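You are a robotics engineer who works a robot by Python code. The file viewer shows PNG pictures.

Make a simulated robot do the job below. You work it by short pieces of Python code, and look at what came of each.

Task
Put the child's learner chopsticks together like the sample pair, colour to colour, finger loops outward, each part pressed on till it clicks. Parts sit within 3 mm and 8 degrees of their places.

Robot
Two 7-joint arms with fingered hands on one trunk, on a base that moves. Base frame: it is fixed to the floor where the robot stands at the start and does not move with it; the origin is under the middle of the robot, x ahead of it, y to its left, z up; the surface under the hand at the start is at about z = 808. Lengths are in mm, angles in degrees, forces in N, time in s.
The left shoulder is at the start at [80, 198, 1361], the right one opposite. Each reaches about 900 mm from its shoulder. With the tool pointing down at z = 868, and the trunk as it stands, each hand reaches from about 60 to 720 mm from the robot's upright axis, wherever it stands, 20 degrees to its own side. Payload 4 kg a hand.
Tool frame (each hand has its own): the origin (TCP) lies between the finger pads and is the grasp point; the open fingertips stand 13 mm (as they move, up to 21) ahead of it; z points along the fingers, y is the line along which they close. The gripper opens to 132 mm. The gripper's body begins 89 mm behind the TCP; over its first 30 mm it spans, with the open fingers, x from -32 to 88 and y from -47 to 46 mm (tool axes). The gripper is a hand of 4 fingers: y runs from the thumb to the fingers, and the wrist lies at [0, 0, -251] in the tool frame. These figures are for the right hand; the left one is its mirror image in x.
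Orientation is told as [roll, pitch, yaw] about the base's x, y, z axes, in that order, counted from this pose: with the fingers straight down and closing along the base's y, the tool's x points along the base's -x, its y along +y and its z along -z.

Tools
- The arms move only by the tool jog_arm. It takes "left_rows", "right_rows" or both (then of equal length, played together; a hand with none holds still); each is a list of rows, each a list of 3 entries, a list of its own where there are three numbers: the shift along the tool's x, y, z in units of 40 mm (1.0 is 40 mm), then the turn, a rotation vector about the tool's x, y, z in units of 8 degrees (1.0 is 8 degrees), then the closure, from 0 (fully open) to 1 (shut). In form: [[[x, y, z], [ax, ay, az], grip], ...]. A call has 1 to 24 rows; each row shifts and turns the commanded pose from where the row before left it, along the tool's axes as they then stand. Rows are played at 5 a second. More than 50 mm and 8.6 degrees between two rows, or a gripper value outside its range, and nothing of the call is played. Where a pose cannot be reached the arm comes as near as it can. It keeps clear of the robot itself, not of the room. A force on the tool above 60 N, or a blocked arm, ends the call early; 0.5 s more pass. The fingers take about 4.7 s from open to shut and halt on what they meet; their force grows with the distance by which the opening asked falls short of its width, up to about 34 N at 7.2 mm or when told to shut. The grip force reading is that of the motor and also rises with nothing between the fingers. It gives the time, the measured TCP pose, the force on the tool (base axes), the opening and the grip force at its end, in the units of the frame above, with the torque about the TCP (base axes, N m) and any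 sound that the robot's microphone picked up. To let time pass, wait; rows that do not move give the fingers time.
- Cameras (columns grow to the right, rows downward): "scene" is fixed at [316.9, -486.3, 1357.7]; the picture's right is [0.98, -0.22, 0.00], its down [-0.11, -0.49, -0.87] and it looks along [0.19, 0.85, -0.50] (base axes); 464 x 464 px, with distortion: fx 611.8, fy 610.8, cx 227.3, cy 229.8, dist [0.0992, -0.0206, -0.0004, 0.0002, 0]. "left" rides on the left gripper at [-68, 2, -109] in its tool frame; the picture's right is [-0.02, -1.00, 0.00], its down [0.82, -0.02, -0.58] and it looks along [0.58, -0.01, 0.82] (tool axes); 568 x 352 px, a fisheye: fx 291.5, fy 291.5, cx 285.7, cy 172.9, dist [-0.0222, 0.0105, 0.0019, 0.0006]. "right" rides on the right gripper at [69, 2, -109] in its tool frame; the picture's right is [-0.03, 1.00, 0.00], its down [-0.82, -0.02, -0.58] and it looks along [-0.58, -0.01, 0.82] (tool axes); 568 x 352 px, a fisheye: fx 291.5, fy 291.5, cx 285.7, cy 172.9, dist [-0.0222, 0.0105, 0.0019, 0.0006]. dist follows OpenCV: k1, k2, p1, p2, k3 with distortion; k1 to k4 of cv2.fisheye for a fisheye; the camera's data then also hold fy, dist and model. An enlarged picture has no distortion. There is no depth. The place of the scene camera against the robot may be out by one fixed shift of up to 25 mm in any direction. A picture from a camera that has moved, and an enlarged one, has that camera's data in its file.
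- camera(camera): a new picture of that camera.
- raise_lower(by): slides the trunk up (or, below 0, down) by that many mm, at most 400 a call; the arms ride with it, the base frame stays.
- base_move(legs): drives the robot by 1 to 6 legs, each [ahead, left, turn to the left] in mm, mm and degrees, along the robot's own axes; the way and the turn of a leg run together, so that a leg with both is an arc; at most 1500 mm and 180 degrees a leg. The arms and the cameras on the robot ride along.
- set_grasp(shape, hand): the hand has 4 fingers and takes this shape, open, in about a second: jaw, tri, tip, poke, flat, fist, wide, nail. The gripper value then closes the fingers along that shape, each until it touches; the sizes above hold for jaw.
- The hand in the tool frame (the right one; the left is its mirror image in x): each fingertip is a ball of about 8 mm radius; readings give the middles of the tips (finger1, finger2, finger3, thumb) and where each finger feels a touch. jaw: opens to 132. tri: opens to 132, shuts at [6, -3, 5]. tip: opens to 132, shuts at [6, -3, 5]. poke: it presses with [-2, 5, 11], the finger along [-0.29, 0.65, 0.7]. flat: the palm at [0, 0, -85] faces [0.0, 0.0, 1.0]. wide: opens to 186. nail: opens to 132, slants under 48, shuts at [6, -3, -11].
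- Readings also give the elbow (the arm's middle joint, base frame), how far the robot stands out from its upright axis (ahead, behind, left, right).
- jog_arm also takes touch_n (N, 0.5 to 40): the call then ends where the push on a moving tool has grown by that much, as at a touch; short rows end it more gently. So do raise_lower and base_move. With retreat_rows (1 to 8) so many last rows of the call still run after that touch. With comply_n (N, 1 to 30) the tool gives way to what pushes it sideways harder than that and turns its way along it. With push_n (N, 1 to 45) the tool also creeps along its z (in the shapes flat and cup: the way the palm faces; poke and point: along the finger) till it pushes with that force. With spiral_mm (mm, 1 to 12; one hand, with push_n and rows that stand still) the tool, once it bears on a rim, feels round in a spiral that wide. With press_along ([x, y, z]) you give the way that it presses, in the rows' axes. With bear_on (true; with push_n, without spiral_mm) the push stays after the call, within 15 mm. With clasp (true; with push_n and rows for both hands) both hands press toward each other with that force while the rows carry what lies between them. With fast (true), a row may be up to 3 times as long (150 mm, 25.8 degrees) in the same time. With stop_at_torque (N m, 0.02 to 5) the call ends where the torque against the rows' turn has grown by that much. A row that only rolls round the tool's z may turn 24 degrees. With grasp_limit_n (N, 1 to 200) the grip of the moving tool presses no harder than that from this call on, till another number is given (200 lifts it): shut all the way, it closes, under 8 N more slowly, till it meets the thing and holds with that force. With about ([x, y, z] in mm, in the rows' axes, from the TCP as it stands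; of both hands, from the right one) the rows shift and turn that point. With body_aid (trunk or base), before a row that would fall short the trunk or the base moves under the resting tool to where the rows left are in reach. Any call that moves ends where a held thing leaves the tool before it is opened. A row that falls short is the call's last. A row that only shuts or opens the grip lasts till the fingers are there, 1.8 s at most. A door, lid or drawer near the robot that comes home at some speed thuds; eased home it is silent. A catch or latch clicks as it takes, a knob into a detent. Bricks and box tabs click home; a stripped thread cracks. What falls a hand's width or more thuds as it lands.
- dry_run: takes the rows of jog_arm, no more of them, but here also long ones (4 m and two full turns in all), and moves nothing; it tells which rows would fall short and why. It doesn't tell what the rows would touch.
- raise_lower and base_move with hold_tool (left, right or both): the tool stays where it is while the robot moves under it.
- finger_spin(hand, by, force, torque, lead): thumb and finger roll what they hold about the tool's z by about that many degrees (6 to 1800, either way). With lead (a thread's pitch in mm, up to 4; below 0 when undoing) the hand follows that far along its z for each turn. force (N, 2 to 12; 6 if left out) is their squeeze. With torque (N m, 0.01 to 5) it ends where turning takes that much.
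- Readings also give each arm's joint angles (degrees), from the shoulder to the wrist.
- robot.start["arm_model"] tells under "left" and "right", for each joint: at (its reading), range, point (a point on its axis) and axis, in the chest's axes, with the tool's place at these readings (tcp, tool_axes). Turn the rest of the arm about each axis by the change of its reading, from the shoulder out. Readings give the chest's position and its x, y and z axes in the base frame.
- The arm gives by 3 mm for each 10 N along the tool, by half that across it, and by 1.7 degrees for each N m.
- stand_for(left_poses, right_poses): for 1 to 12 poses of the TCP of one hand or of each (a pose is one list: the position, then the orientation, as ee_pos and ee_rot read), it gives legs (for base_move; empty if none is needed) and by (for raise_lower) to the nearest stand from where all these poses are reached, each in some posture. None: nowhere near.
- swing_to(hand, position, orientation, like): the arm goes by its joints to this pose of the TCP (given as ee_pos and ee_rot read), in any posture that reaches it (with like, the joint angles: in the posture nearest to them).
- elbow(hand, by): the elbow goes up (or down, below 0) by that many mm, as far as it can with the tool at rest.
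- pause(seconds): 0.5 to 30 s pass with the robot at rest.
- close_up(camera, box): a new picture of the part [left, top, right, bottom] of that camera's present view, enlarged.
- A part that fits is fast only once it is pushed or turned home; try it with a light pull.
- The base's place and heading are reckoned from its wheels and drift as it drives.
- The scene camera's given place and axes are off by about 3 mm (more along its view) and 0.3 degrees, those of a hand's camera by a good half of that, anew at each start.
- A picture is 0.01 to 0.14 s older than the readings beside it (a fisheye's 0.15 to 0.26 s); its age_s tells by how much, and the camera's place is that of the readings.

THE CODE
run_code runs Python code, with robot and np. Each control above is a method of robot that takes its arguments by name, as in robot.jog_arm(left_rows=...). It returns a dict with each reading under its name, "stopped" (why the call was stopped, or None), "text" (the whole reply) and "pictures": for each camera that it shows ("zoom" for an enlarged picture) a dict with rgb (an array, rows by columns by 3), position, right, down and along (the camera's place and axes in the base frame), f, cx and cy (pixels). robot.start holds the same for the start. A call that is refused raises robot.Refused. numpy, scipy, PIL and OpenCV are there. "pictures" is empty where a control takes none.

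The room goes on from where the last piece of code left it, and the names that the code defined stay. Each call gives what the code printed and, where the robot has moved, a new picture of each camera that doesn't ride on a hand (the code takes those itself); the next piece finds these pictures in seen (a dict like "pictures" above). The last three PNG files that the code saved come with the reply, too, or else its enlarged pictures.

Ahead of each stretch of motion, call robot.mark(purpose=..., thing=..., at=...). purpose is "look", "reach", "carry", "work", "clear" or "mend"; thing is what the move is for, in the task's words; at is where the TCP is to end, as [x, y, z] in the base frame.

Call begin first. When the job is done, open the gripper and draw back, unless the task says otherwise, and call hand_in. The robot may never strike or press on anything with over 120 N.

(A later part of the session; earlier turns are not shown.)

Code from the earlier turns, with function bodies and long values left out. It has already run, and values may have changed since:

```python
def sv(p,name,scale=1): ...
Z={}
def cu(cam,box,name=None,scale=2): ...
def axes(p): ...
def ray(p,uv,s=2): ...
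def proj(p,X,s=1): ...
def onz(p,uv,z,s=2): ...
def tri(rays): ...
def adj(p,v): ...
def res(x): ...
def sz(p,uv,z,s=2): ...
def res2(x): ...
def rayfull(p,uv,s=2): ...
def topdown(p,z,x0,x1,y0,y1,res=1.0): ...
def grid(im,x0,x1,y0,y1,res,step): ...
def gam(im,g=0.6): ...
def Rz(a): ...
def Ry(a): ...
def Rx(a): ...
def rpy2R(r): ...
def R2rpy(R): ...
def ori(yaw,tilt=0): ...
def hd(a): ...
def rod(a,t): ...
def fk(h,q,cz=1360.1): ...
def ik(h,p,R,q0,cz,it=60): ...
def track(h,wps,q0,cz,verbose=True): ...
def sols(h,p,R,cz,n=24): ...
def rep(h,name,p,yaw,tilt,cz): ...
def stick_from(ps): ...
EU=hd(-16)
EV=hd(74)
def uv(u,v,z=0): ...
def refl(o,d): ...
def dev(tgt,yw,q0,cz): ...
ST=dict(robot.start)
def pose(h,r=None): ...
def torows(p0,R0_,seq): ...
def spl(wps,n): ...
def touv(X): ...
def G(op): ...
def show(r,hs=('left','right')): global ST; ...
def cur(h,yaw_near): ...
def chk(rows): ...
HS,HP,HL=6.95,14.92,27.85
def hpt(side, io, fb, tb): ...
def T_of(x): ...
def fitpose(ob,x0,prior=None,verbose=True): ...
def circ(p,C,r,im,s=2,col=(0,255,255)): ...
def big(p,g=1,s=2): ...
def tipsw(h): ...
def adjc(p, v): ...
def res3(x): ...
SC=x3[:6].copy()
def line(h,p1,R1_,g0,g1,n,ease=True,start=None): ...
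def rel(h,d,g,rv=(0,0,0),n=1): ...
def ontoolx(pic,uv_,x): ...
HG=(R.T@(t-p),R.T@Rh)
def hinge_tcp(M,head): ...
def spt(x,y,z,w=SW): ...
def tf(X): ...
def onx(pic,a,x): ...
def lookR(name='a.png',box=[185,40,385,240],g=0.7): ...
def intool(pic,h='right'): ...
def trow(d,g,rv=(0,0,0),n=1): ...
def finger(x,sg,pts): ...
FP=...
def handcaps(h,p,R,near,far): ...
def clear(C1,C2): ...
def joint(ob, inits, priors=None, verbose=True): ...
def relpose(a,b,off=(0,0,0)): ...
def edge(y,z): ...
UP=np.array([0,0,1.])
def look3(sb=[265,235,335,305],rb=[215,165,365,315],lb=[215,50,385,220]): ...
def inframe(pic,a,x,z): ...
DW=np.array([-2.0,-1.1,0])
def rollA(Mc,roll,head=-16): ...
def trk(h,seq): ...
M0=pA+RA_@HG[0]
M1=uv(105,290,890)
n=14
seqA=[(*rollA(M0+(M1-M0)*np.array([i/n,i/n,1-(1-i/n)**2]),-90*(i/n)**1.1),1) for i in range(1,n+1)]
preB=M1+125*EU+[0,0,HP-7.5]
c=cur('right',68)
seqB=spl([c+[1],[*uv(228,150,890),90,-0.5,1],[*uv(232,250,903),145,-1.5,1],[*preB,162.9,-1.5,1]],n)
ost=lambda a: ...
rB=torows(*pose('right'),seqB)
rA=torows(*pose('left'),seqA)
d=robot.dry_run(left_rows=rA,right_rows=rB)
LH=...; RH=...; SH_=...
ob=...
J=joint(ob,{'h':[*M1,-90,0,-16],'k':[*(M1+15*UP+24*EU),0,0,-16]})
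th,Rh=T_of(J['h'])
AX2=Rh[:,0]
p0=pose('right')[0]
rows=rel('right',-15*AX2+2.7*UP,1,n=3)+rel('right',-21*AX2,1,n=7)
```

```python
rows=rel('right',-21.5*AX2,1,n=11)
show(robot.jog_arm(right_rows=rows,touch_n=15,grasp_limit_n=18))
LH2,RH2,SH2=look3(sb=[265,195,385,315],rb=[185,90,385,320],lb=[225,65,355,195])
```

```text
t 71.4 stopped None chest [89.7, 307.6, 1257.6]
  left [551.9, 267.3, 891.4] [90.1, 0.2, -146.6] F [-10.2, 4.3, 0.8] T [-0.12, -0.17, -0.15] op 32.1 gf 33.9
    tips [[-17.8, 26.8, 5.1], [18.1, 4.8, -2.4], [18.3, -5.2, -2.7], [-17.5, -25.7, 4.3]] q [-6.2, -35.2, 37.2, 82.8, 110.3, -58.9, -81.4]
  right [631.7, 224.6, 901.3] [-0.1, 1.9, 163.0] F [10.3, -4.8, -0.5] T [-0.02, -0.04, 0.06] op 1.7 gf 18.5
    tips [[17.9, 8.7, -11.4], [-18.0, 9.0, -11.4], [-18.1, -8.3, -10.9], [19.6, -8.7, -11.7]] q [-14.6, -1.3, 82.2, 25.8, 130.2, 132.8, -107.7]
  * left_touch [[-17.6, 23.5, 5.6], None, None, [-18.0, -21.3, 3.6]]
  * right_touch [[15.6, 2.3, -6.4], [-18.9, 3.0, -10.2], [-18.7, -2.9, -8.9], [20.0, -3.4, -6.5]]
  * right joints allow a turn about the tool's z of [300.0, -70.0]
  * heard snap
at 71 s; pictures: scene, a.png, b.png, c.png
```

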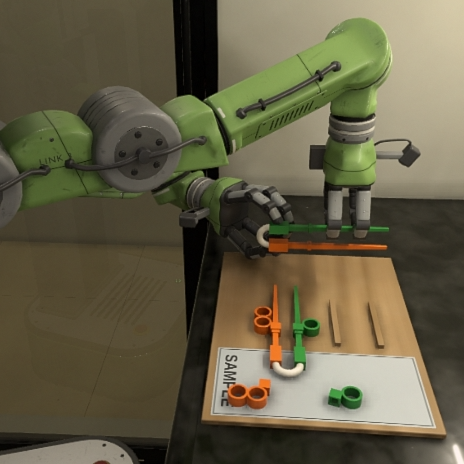

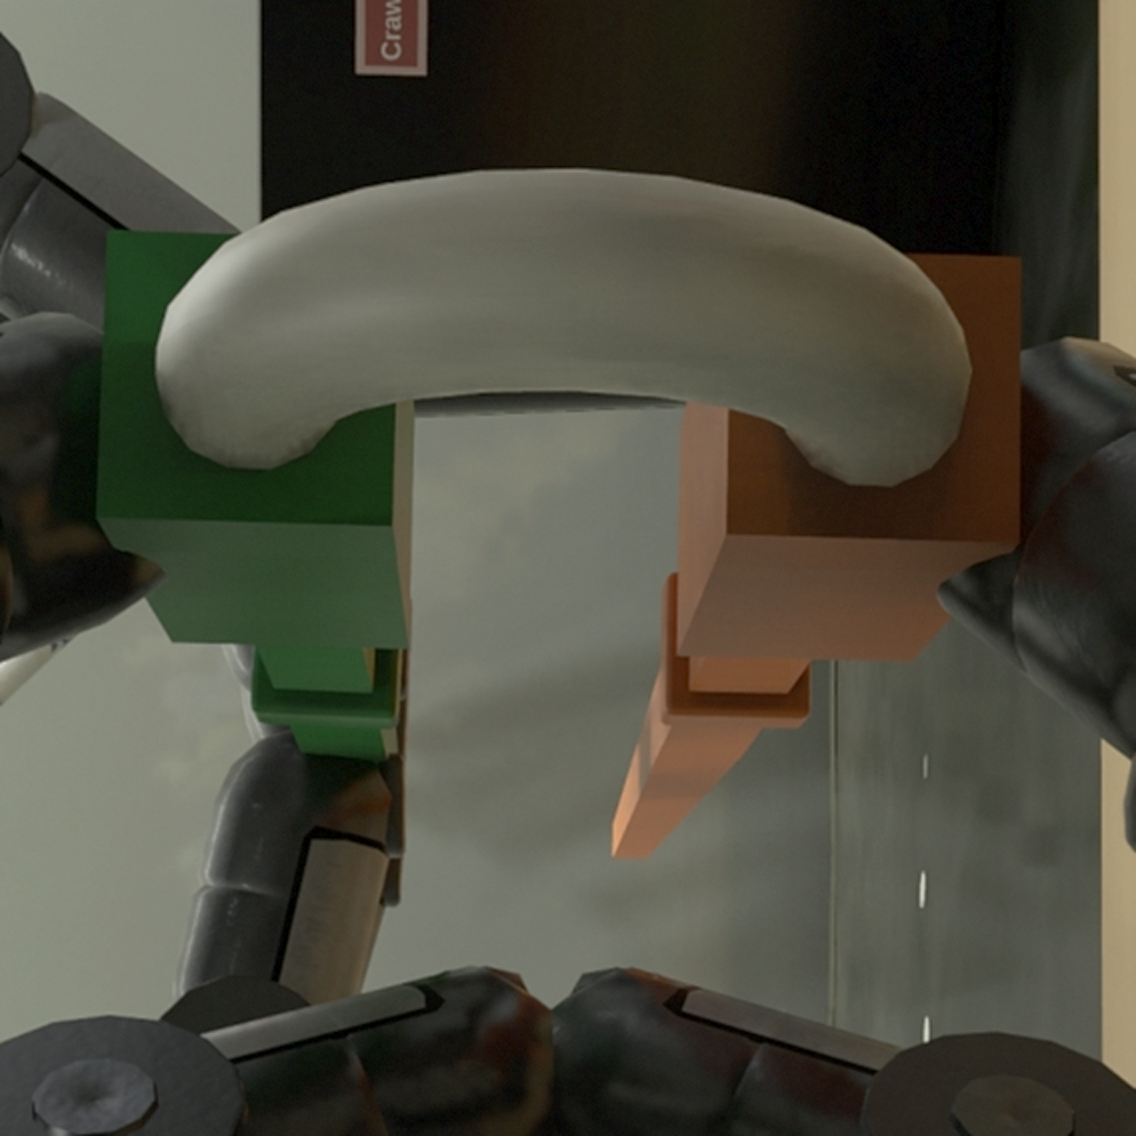

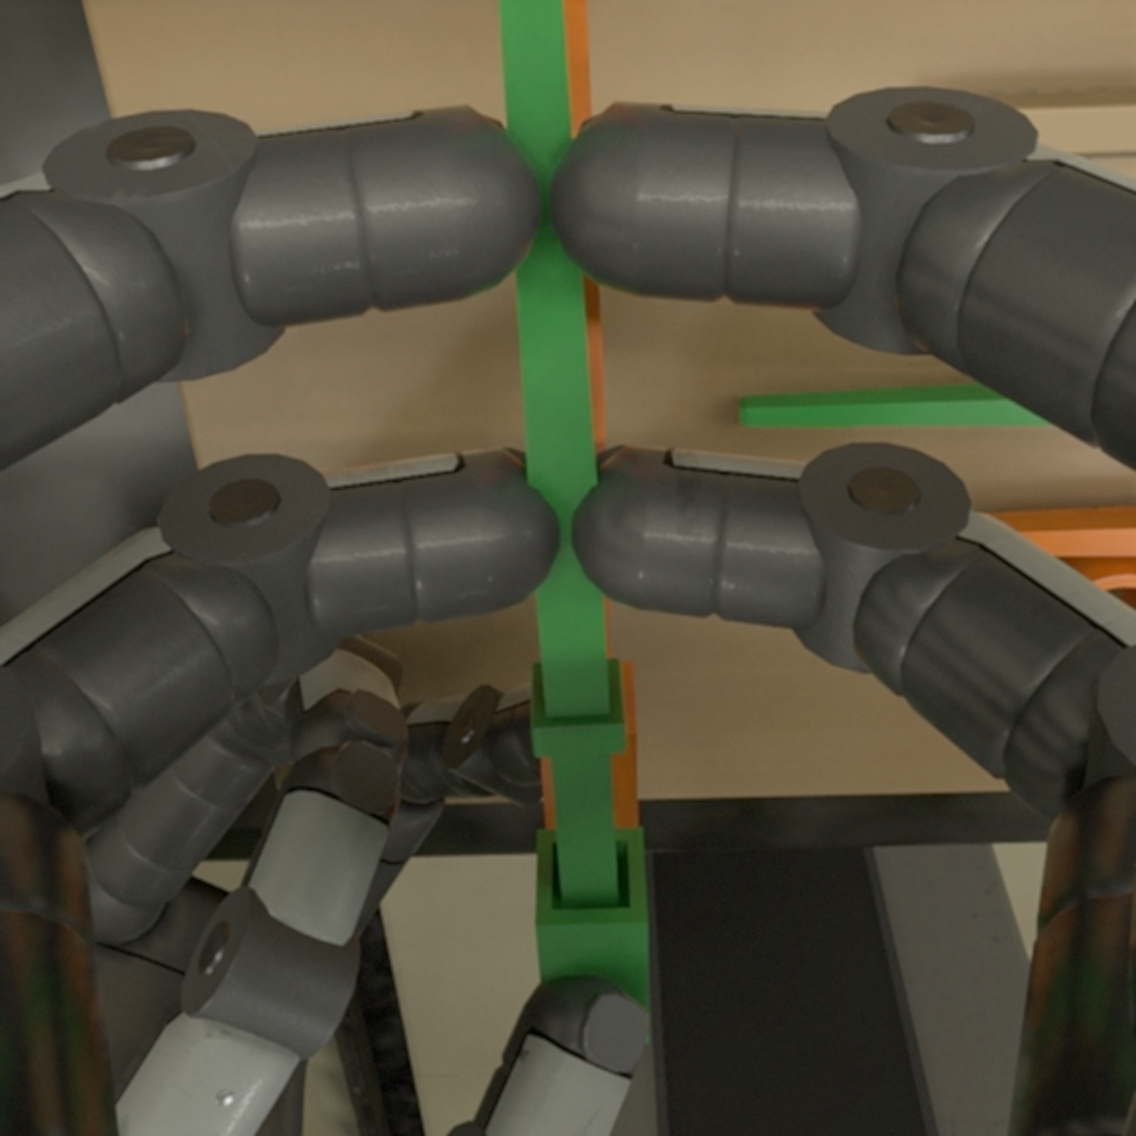

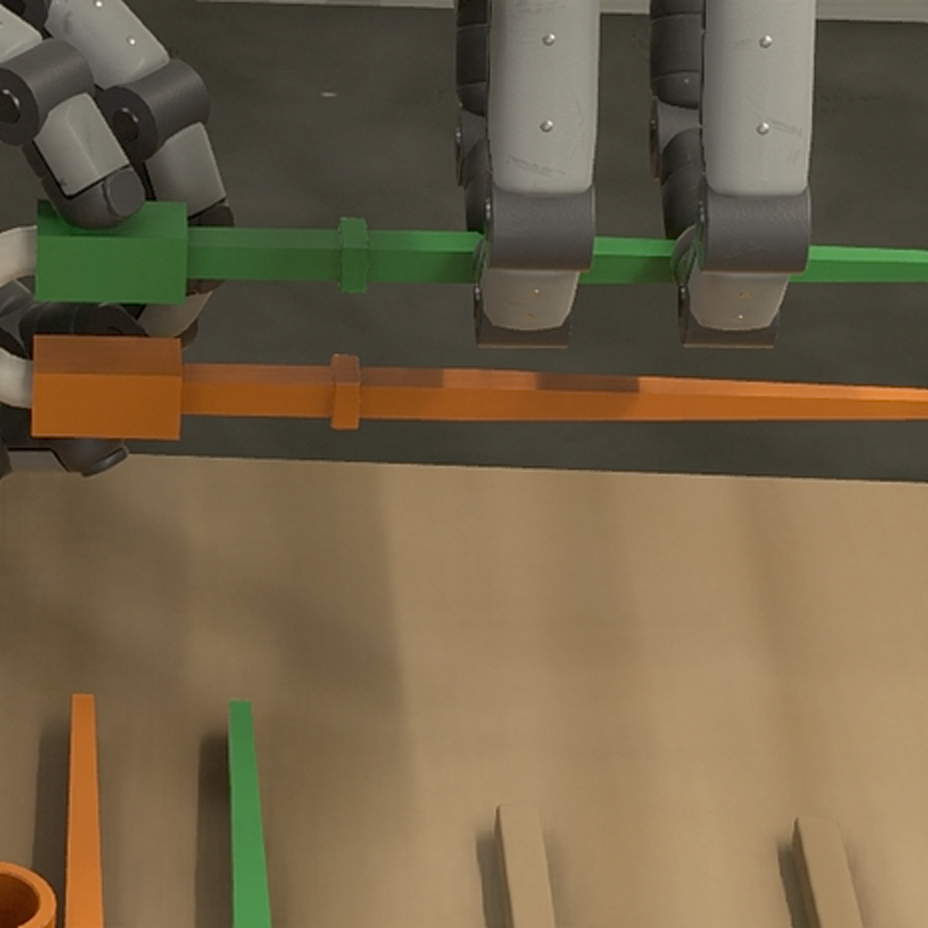

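```python
show(robot.jog_arm(right_rows=rel('right',12.5*AX2,1,n=4)))
LH3,RH3,SH3=look3(sb=[265,195,385,315],rb=[185,90,385,320],lb=[225,65,355,195])
ZT=830.2
def circfit(P):
    P=np.array(P)[:,:2]; A=np.c_[2*P,np.ones(len(P))]; s=np.linalg.lstsq(A,(P**2).sum(1),rcond=None)[0]; return np.r_[s[:2],ZT],np.sqrt(s[2]+s[0]**2+s[1]**2)
g1,g2,g3=[sz(Z[4],a,ZT)+DW for a in [(191,310),(149,438),(347,490)]]
gc,gr=circfit([sz(Z[4],a,ZT)+DW for a in [(404,370),(520,292),(678,405),(560,491),(440,450),(640,335),(435,315),(650,465)]])
e=(g1-g2)/np.linalg.norm(g1-g2)+np.cross(UP,g3-g2)/np.linalg.norm(g3-g2); ghd=np.degrees(np.arctan2(e[1],e[0])); gm=(g2+g3)/2
print('green',gm,ghd,np.linalg.norm(g1-g2),np.linalg.norm(g3-g2),'ring',gc,Rz(ghd).T@(gc-gm),gr)
o1,o2,o3=[sz(Z[7],a,ZT)+DW for a in [(613,213),(783,231),(770,357)]]
e=(o1-o2)/np.linalg.norm(o1-o2)+np.cross(UP,o2-o3)/np.linalg.norm(o3-o2); ohd=np.degrees(np.arctan2(e[1],e[0])); om=(o2+o3)/2
oc1,r1=circfit([sz(Z[7],a,ZT)+DW for a in [(446,435),(565,346),(694,440),(572,528),(482,500),(658,372)]])
oc2,r2=circfit([sz(Z[7],a,ZT)+DW for a in [(155,410),(278,317),(403,408),(278,496),(190,470),(368,343)]])
print('orange',om,ohd,np.linalg.norm(o1-o2),np.linalg.norm(o3-o2),Rz(ohd).T@(oc1-om),Rz(ohd).T@(oc2-om),r1,r2,np.degrees(np.arctan2(*(oc2-oc1)[[1,0]])))
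```

```text
t 72.7 stopped None chest [89.8, 307.6, 1257.6]
  left [556.7, 266.2, 892.2] [90.0, 0.0, -146.0] F [4.0, 0.0, 0.4] T [0.0, 0.1, 0.04] op 31.1 gf 28.8
    tips [[-17.8, 26.8, 5.1], [18.1, 5.0, -1.3], [18.2, -6.0, -0.3], [-18.3, -25.3, 4.9]] q [-6.7, -34.8, 37.5, 82.5, 109.5, -57.5, -81.1]
  right [638.5, 223.6, 899.4] [-0.2, 1.2, 163.1] F [-3.6, 0.5, 0.2] T [0.0, -0.01, 0.09] op 1.6 gf 18.0
    tips [[17.9, 8.7, -11.4], [-18.0, 9.0, -11.4], [-18.1, -8.3, -10.9], [17.9, -9.1, -10.9]] q [-14.0, 1.6, 80.0, 24.5, 130.8, 132.6, -108.1]
  * left_touch [[-18.4, 21.5, 5.0], None, None, [-18.2, -22.3, 4.8]]
  * right_touch [[14.8, 2.2, -6.3], [-18.3, 3.4, -10.8], [-19.0, -2.1, -11.5], [20.4, -3.8, -5.2]]
  * right joints allow a turn about the tool's z of [300.0, -70.0]
green [532.04 -14.18 830.2 ] 56.73185026403734 12.918342768568746 13.51995808897238 ring [553.96 -12.01 830.2 ] [ 13.84 -17.14   0.  ] 9.325884653845957
orange [466.56  21.41 830.2 ] 159.4598675815241 13.014923776900224 13.481330996288248 [13.98 16.97  0.  ] [35.79 16.97  0.  ] 9.322544787447193 9.290581436949726 159.46956882305838
at 73 s; pictures: scene, a.png, b.png, c.png
```

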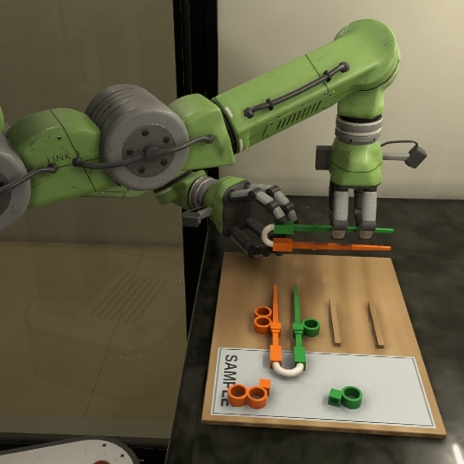

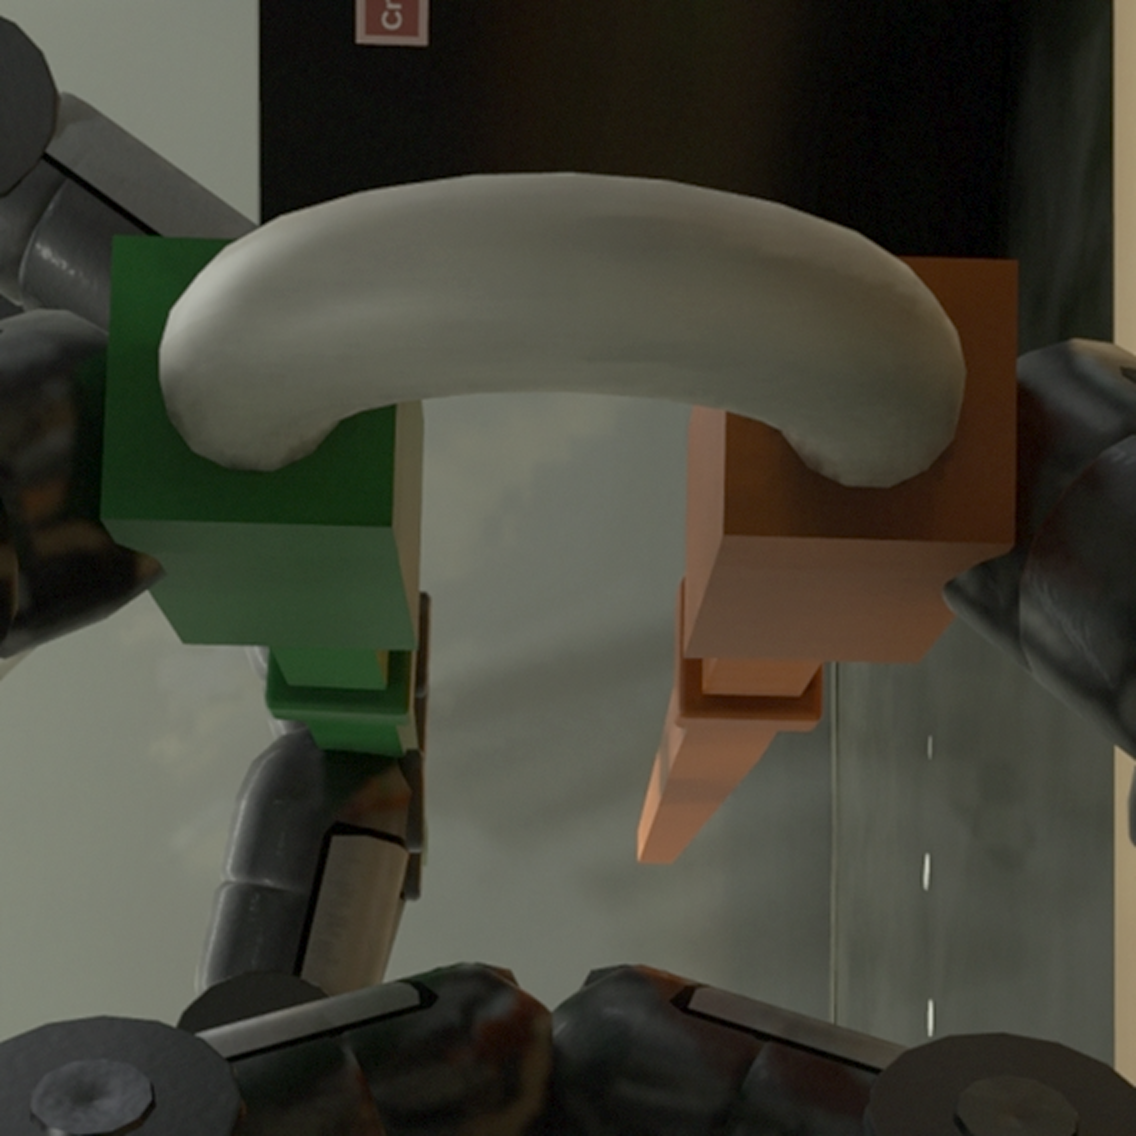

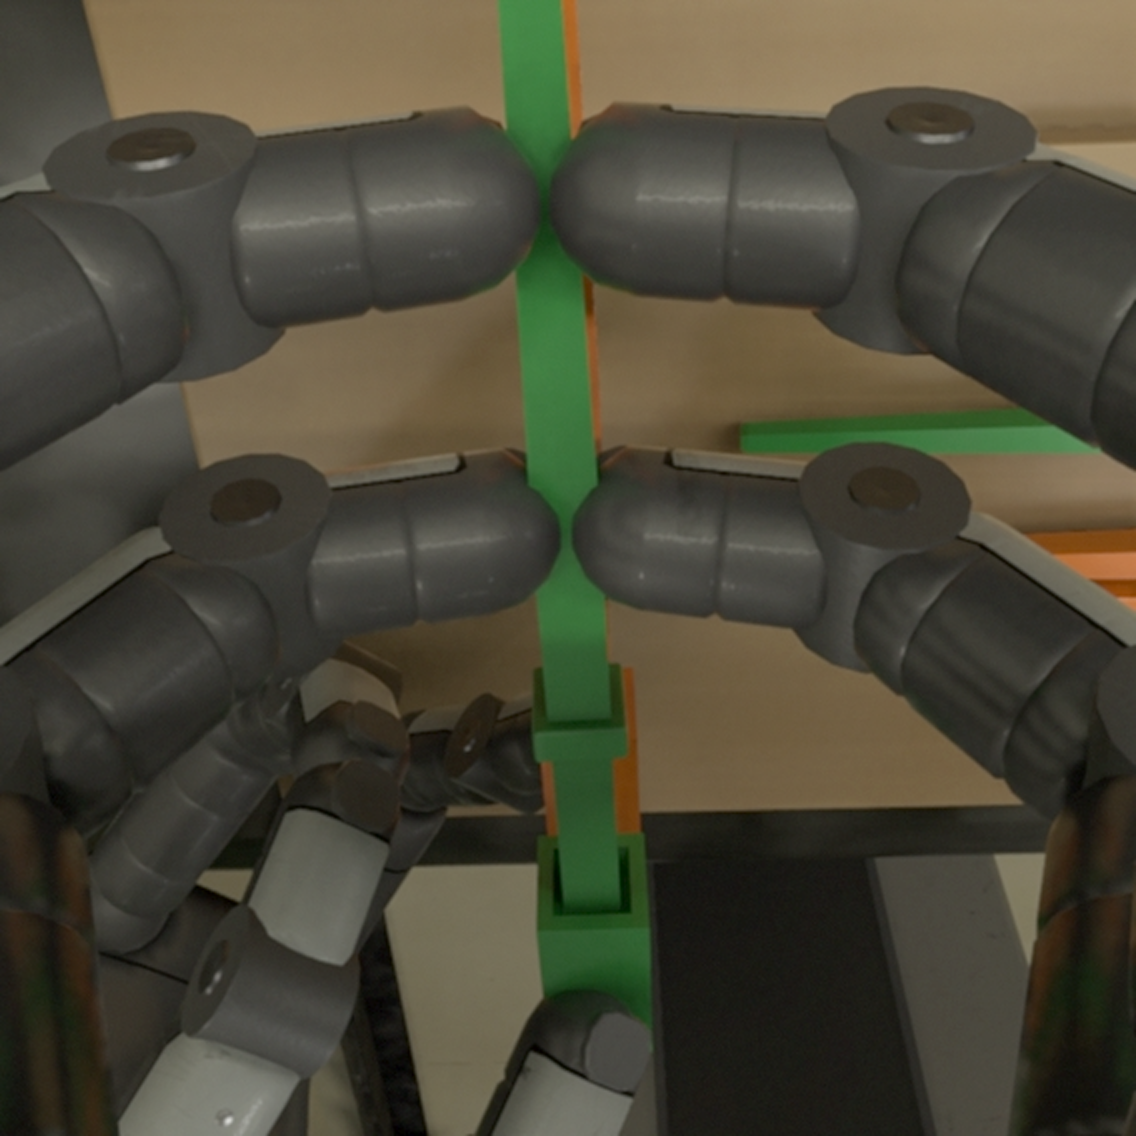

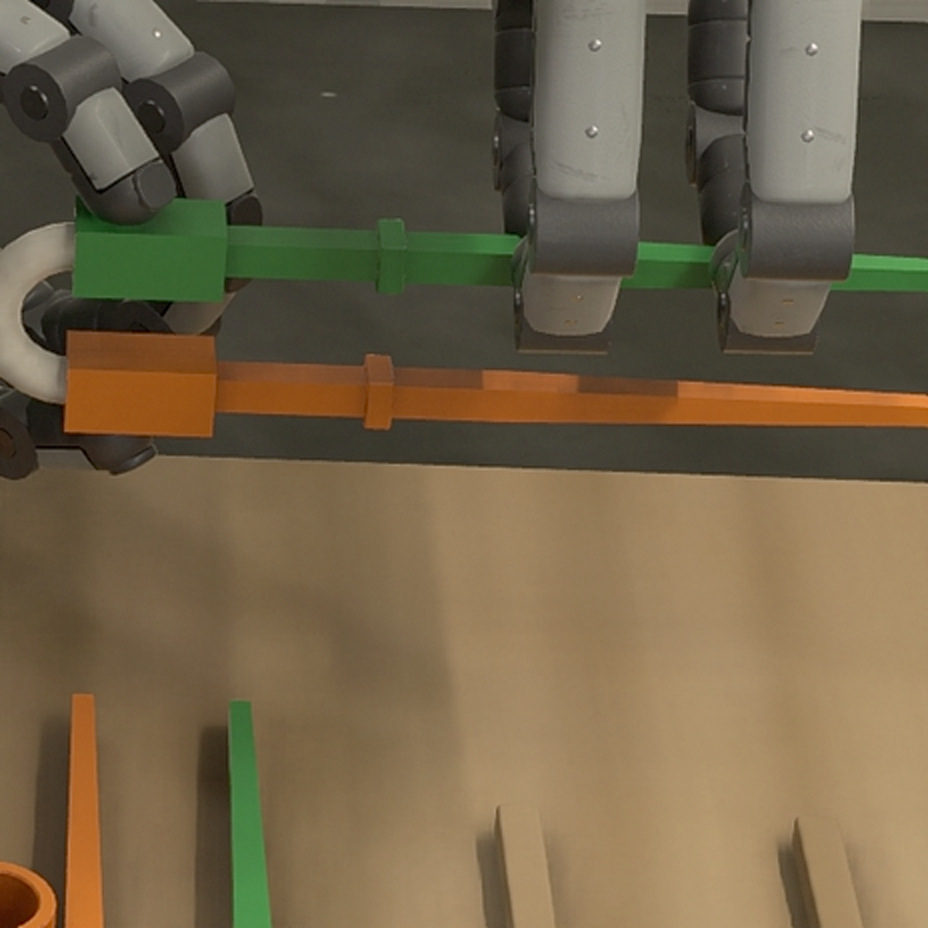

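```python
M2=uv(112,316,831)
pa,Ra=rollA(M2,0)
for dl in (0,6,9,12):
    Rb=ori(74+dl,0); pb=M2+47.3*EU-32*EV+18*Rb[:,0]+[0,0,4+5]
    Ro=ori(74-dl/2,0); po=M2+58.3*EU+32*EV-18*Ro[:,0]+[0,0,4+5]
    print(dl,clear(handcaps('left',pa+1*EU+2*EV,Ra,'hinge','shut'),handcaps('right',pb,Rb,'shut','jaw24')),clear(handcaps('left',pa+1*EU+2*EV,Ra,'hinge','shut'),handcaps('right',po,Ro,'hinge','shut')))
p0=pose('right')[0]
robot.mark(purpose='clear',thing='green stick',at=[float(v) for v in p0+[0,0,28]])
rows=rel('right',-3*AX2,1)+rel('right',[0,0,0],G(22))
show(robot.jog_arm(right_rows=rows),['right'])
if ST['right_opening']>17:
    show(robot.jog_arm(right_rows=rel('right',10*AX2+[0,0,28],G(40),n=2),grasp_limit_n=200),['right'])
    Rg=ori(ghd+90+10,0); tg=gc+18*Rg[:,0]; tg[2]=831.5
    robot.mark(purpose='reach',thing='green finger loop',at=[float(v) for v in tg])
    show(robot.set_grasp(shape='jaw',hand='right'),['right'])
    n=19; c=cur('right',163)
    seqB=spl([c+[0],[*uv(185,200,918),160,0,0],[*(tg+[0,0,24]),ghd+100,0,0]],n); seqB=[(a,b,G(36)*(i+1)/n) for i,(a,b,g) in enumerate(seqB)]
    pA,RA_=pose('left'); Mn=pA+RA_@HG[0]; m=14
    seqA=[(pA,RA_,1)]*(n-m)+[(*rollA(Mn+(M2-Mn)*np.array([i/m,i/m,(i/m)**1.7]),-90*(1-i/m)**1.1),1) for i in range(1,m+1)]
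    print([round(min(min(a[2],b[2])-r for a,b,r in handcaps('left',s_[0],s_[1],'hinge','shut'))) for s_ in seqA])
    rB=torows(*pose('right'),seqB); rA=torows(pA,RA_,seqA); chk(rB); chk(rA)
    d=robot.dry_run(left_rows=rA,right_rows=rB); print(d['text'])
    look3(sb=[265,175,405,315],rb=[185,90,385,320],lb=[225,65,355,195])
```

```text
0 (-3.0, 7, 8) (6.9, 10, 1)
6 (-0.8, 7, 8) (7.7, 10, 1)
9 (0.6, 7, 8) (8.2, 10, 1)
12 (2.2, 7, 8) (8.7, 10, 1)
t 74.2 stopped None chest [89.8, 307.6, 1257.6]
  right [637.0, 223.3, 899.0] [-0.1, 1.2, 162.9] F [0.4, -0.6, -0.5] T [0.02, 0.01, -0.01] op 21.1 gf 0.2
    tips [[17.6, 17.9, -10.8], [-17.3, 19.4, -11.1], [-18.3, -19.3, -11.1], [18.2, -19.7, -10.8]] q [-14.2, 0.9, 80.5, 24.8, 130.6, 132.7, -107.9]
  * left_touch [[-17.6, 22.5, 5.0], None, None, [-17.8, -22.6, 4.7]]
  * right joints allow a turn about the tool's z of [300.0, -70.0]
t 75.2 stopped None chest [89.7, 307.6, 1257.6]
  right [647.0, 219.9, 927.7] [-0.1, 1.2, 162.9] F [0.6, 0.0, -0.1] T [0.02, 0.02, -0.04] op 38.6 gf 0.1
    tips [[17.5, 27.4, -11.4], [-18.0, 27.5, -10.8], [-17.5, -27.5, -11.3], [17.9, -27.7, -9.8]] q [-13.6, 5.3, 81.8, 21.1, 128.1, 136.2, -111.0]
  * left_touch [[-18.3, 22.6, 5.8], None, None, [-19.4, -21.8, 5.2]]
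  * right joints allow a turn about the tool's z of [300.0, -60.0]
t 76.1 stopped None chest [89.8, 307.6, 1257.6]
  right [646.9, 219.9, 927.4] [-0.1, 1.2, 162.9] F [0.0, 0.2, 0.0] T [0.04, 0.01, -0.02] op 120.9 gf 0.0
    tips [[18.5, 73.3, 5.3], [-18.1, 73.1, 4.9], [-18.3, -73.5, 4.7], [17.8, -72.1, 5.3]] q [-13.6, 5.3, 81.8, 21.1, 128.2, 136.2, -110.9]
  * left_touch [[-17.9, 21.9, 5.2], None, None, [-18.5, -22.3, 4.8]]
[833, 833, 833, 833, 833, 837, 841, 844, 848, 849, 848, 846, 844, 842, 839, 836, 832, 828, 824]
n 19 max step 14.4 mm 0.6 deg
n 19 max step 6.9 mm 7.0 deg
every row is in reach
left fingertips at the last pose, as now bent (base frame): [[549.0, 245.0, 834.0], [572.0, 260.0, 865.0], [576.0, 272.0, 865.0], [564.0, 297.0, 832.0]]
right fingertips at the last pose, as now bent (base frame): [[558.0, -93.0, 851.0], [525.0, -79.0, 851.0], [582.0, 55.0, 850.0], [616.0, 41.0, 850.0]]
at 76 s; pictures: scene, a.png, b.png, c.png
```

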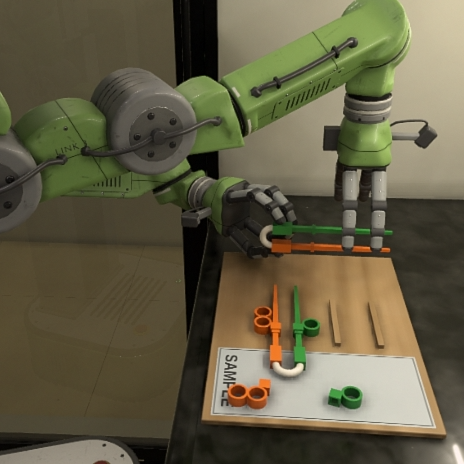

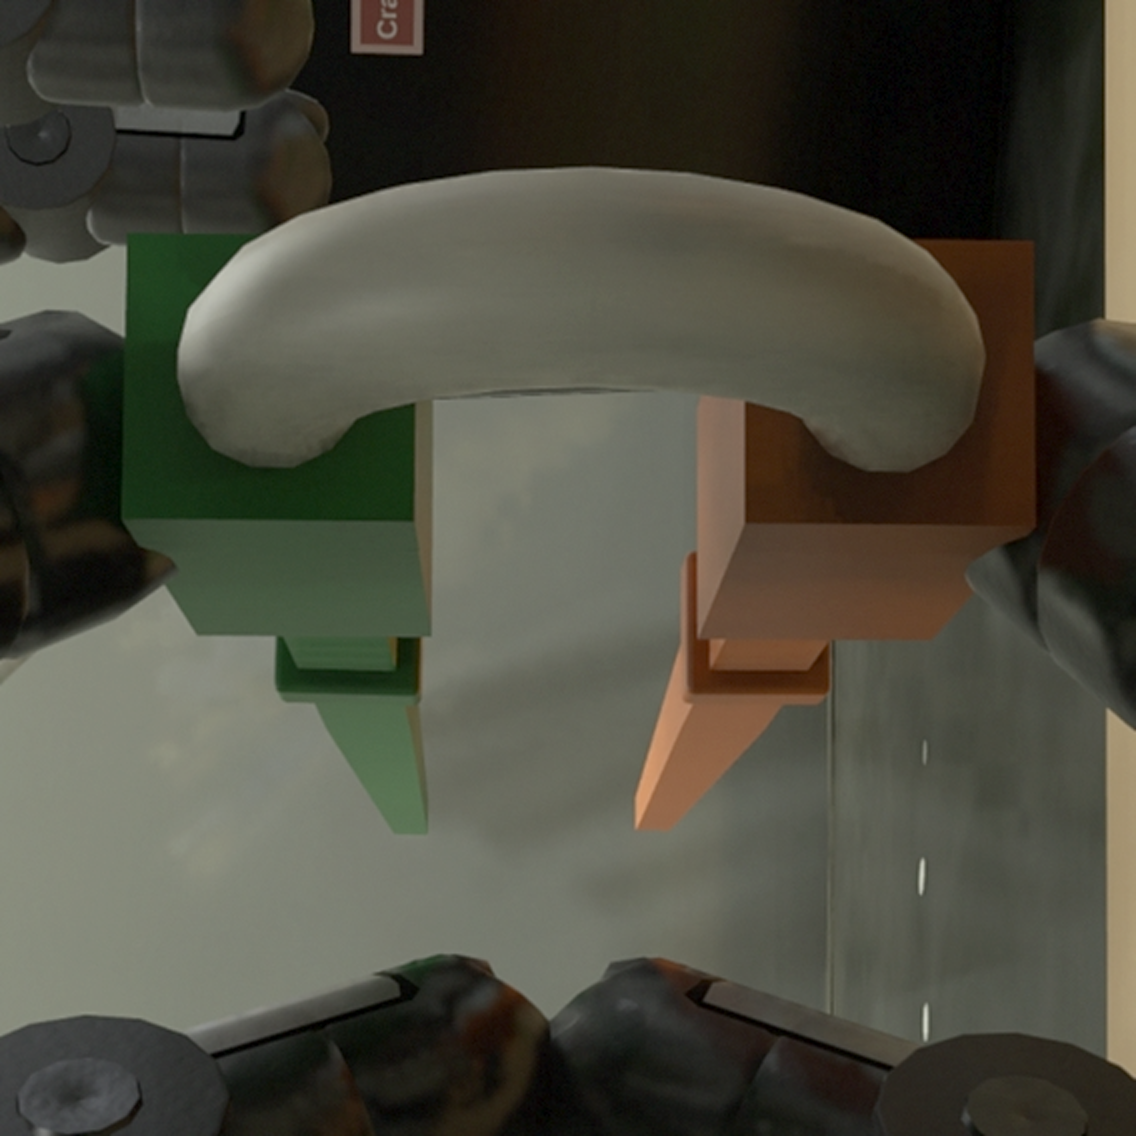

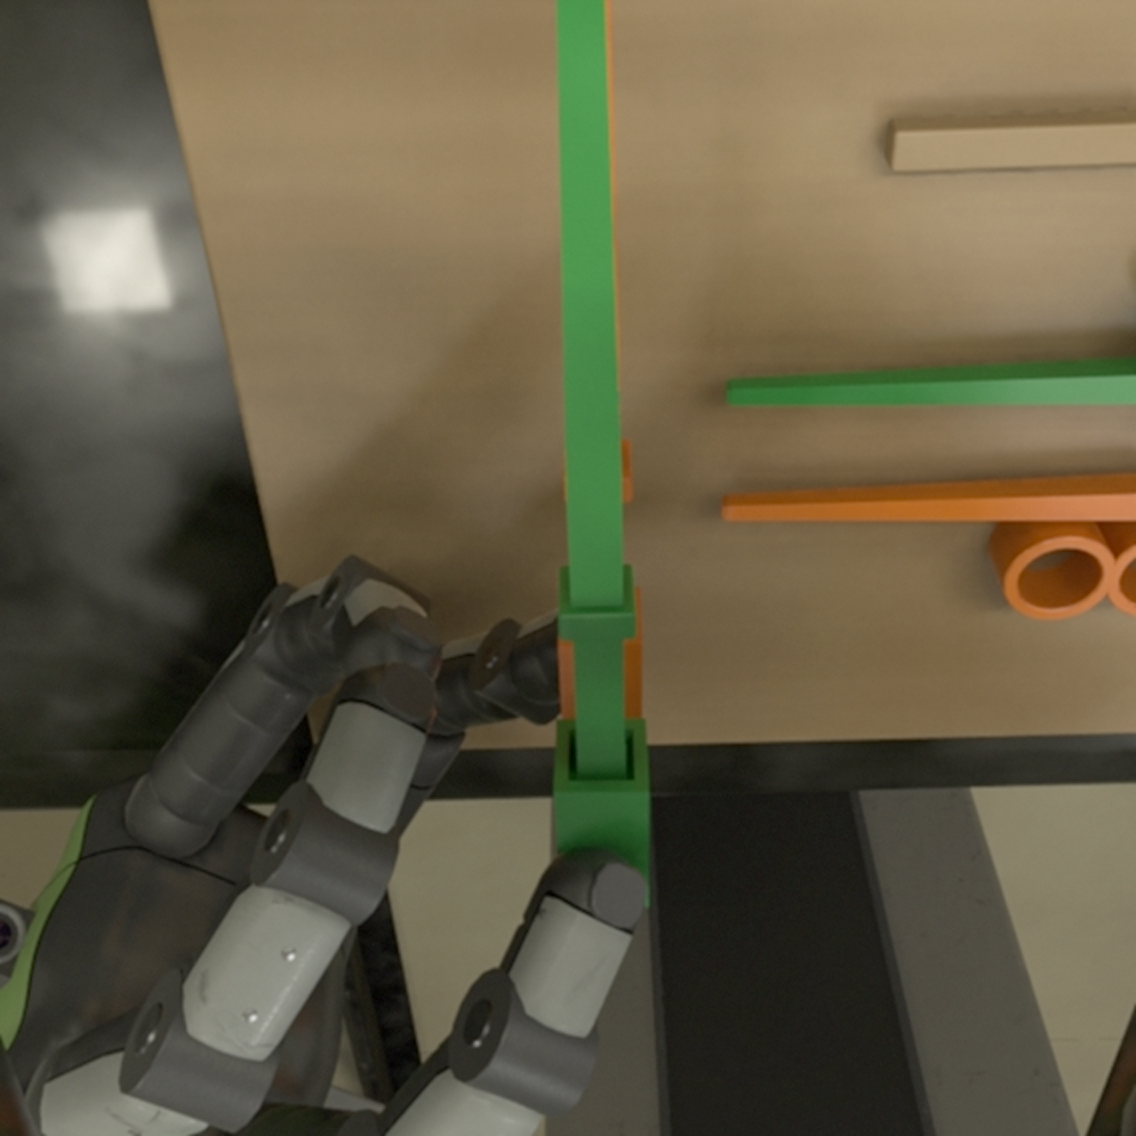

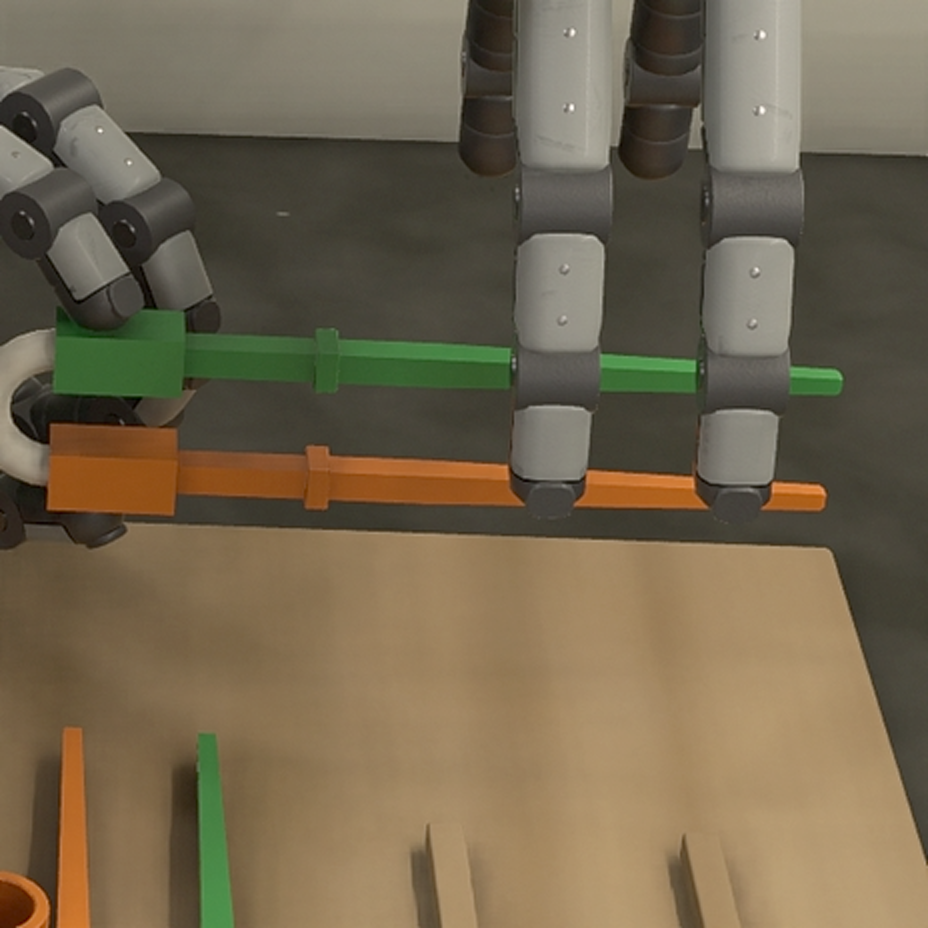

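```python
DL=14
Rg=ori(ghd+90+DL,0); tg=gc+18*Rg[:,0]; tg[2]=831.5
def sticks(a):
    out=[]
    for s_ in (1,-1):
        f=lambda x:a[0]+a[1]@(HG[0]+HG[1]@[x,s_*HP,0]); out+=[(f(0),f(47),5),(f(47),f(95),4),(f(95),f(143),3.5)]
    return out
FP['open']=[(74,7),(68,-16),(56,-46),(32,-88)]
n=19; c=cur('right',163); print(touv(c[:3]))
seqB=spl([c+[0],[*uv(193,262,940),162.5,-1,0],[*uv(190,170,928),162,0,0],[*(tg+[0,0,24]),ghd+90+DL,0,0]],n); seqB=[(a,b,G(34)*(i+1)/n) for i,(a,b,g) in enumerate(seqB)]
m=15
seqA=[(pA,RA_,1)]+[(*rollA(Mn+(M2-Mn)*np.array([i/m,i/m,(i/m)**1.7]),-90*(1-i/m)**1.1),1) for i in range(1,m+1)]; seqA+=[seqA[-1]]*(n-len(seqA))
print([min(clear(handcaps('left',a[0],a[1],'hinge','shut')+sticks(a),handcaps('right',b[0],b[1],k,k))[0] for k in ('open','hinge')) for a,b in zip(seqA,seqB)])
rB=torows(*pose('right'),seqB); rA=torows(pA,RA_,seqA); chk(rB); chk(rA)
d=robot.dry_run(left_rows=rA,right_rows=rB); print(d['text'])
if 'fall short' not in d['text']:
    robot.mark(purpose='reach',thing='green finger loop',at=[float(v) for v in tg])
    show(robot.jog_arm(left_rows=rA,right_rows=rB))
    LI,RI,SI=look3(sb=[305,335,395,425],rb=[215,90,355,230],lb=[225,65,355,195])
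```

```text
[193.61 289.48 927.4 ]
[17.6, 19.5, 23.4, 25.3, 21.9, 24.7, 32.5, 43.3, 55.4, 67.9, 80.6, 93.5, 106.4, 119.3, 128.5, 135.1, 145.7, 156.8, 168.4]
n 19 max step 15.2 mm 0.3 deg
n 19 max step 6.5 mm 6.5 deg
every row is in reach
left fingertips at the last pose, as now bent (base frame): [[549.0, 245.0, 834.0], [572.0, 260.0, 865.0], [576.0, 272.0, 865.0], [564.0, 297.0, 833.0]]
right fingertips at the last pose, as now bent (base frame): [[563.0, -93.0, 850.0], [529.0, -81.0, 850.0], [578.0, 58.0, 850.0], [612.0, 47.0, 850.0]]
t 80.7 stopped None chest [89.3, 307.1, 1261.1]
  left [564.6, 268.5, 852.0] [-0.1, 49.9, 163.7] F [0.7, -0.3, -0.8] T [0.0, 0.0, -0.03] op 31.3 gf 15.3
    tips [[-17.8, 26.8, 5.1], [18.0, 5.1, -1.0], [18.2, -6.0, -0.3], [-17.4, -27.5, 5.6]] q [-40.7, -40.2, 56.1, 87.1, -3.7, -67.8, -42.7]
  right [570.9, -16.7, 855.8] [0.2, 0.1, 161.0] F [0.1, -0.4, -0.2] T [0.0, -0.02, 0.03] op 32.6 gf 0.1
    tips [[18.2, 25.2, 5.2], [-17.7, 25.1, 4.9], [-18.5, -25.0, 5.0], [17.8, -25.2, 6.1]] q [17.1, -16.4, 80.0, 42.7, 129.6, 134.9, -138.7]
  * left_touch [[-18.1, 22.7, 5.1], None, None, [-18.7, -22.1, 5.1]]
  * left joints allow a turn about the tool's z of [130.0, -210.0]
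  * right joints allow a turn about the tool's z of [330.0, -40.0]
at 81 s; pictures: scene, a.png, b.png, c.png
```

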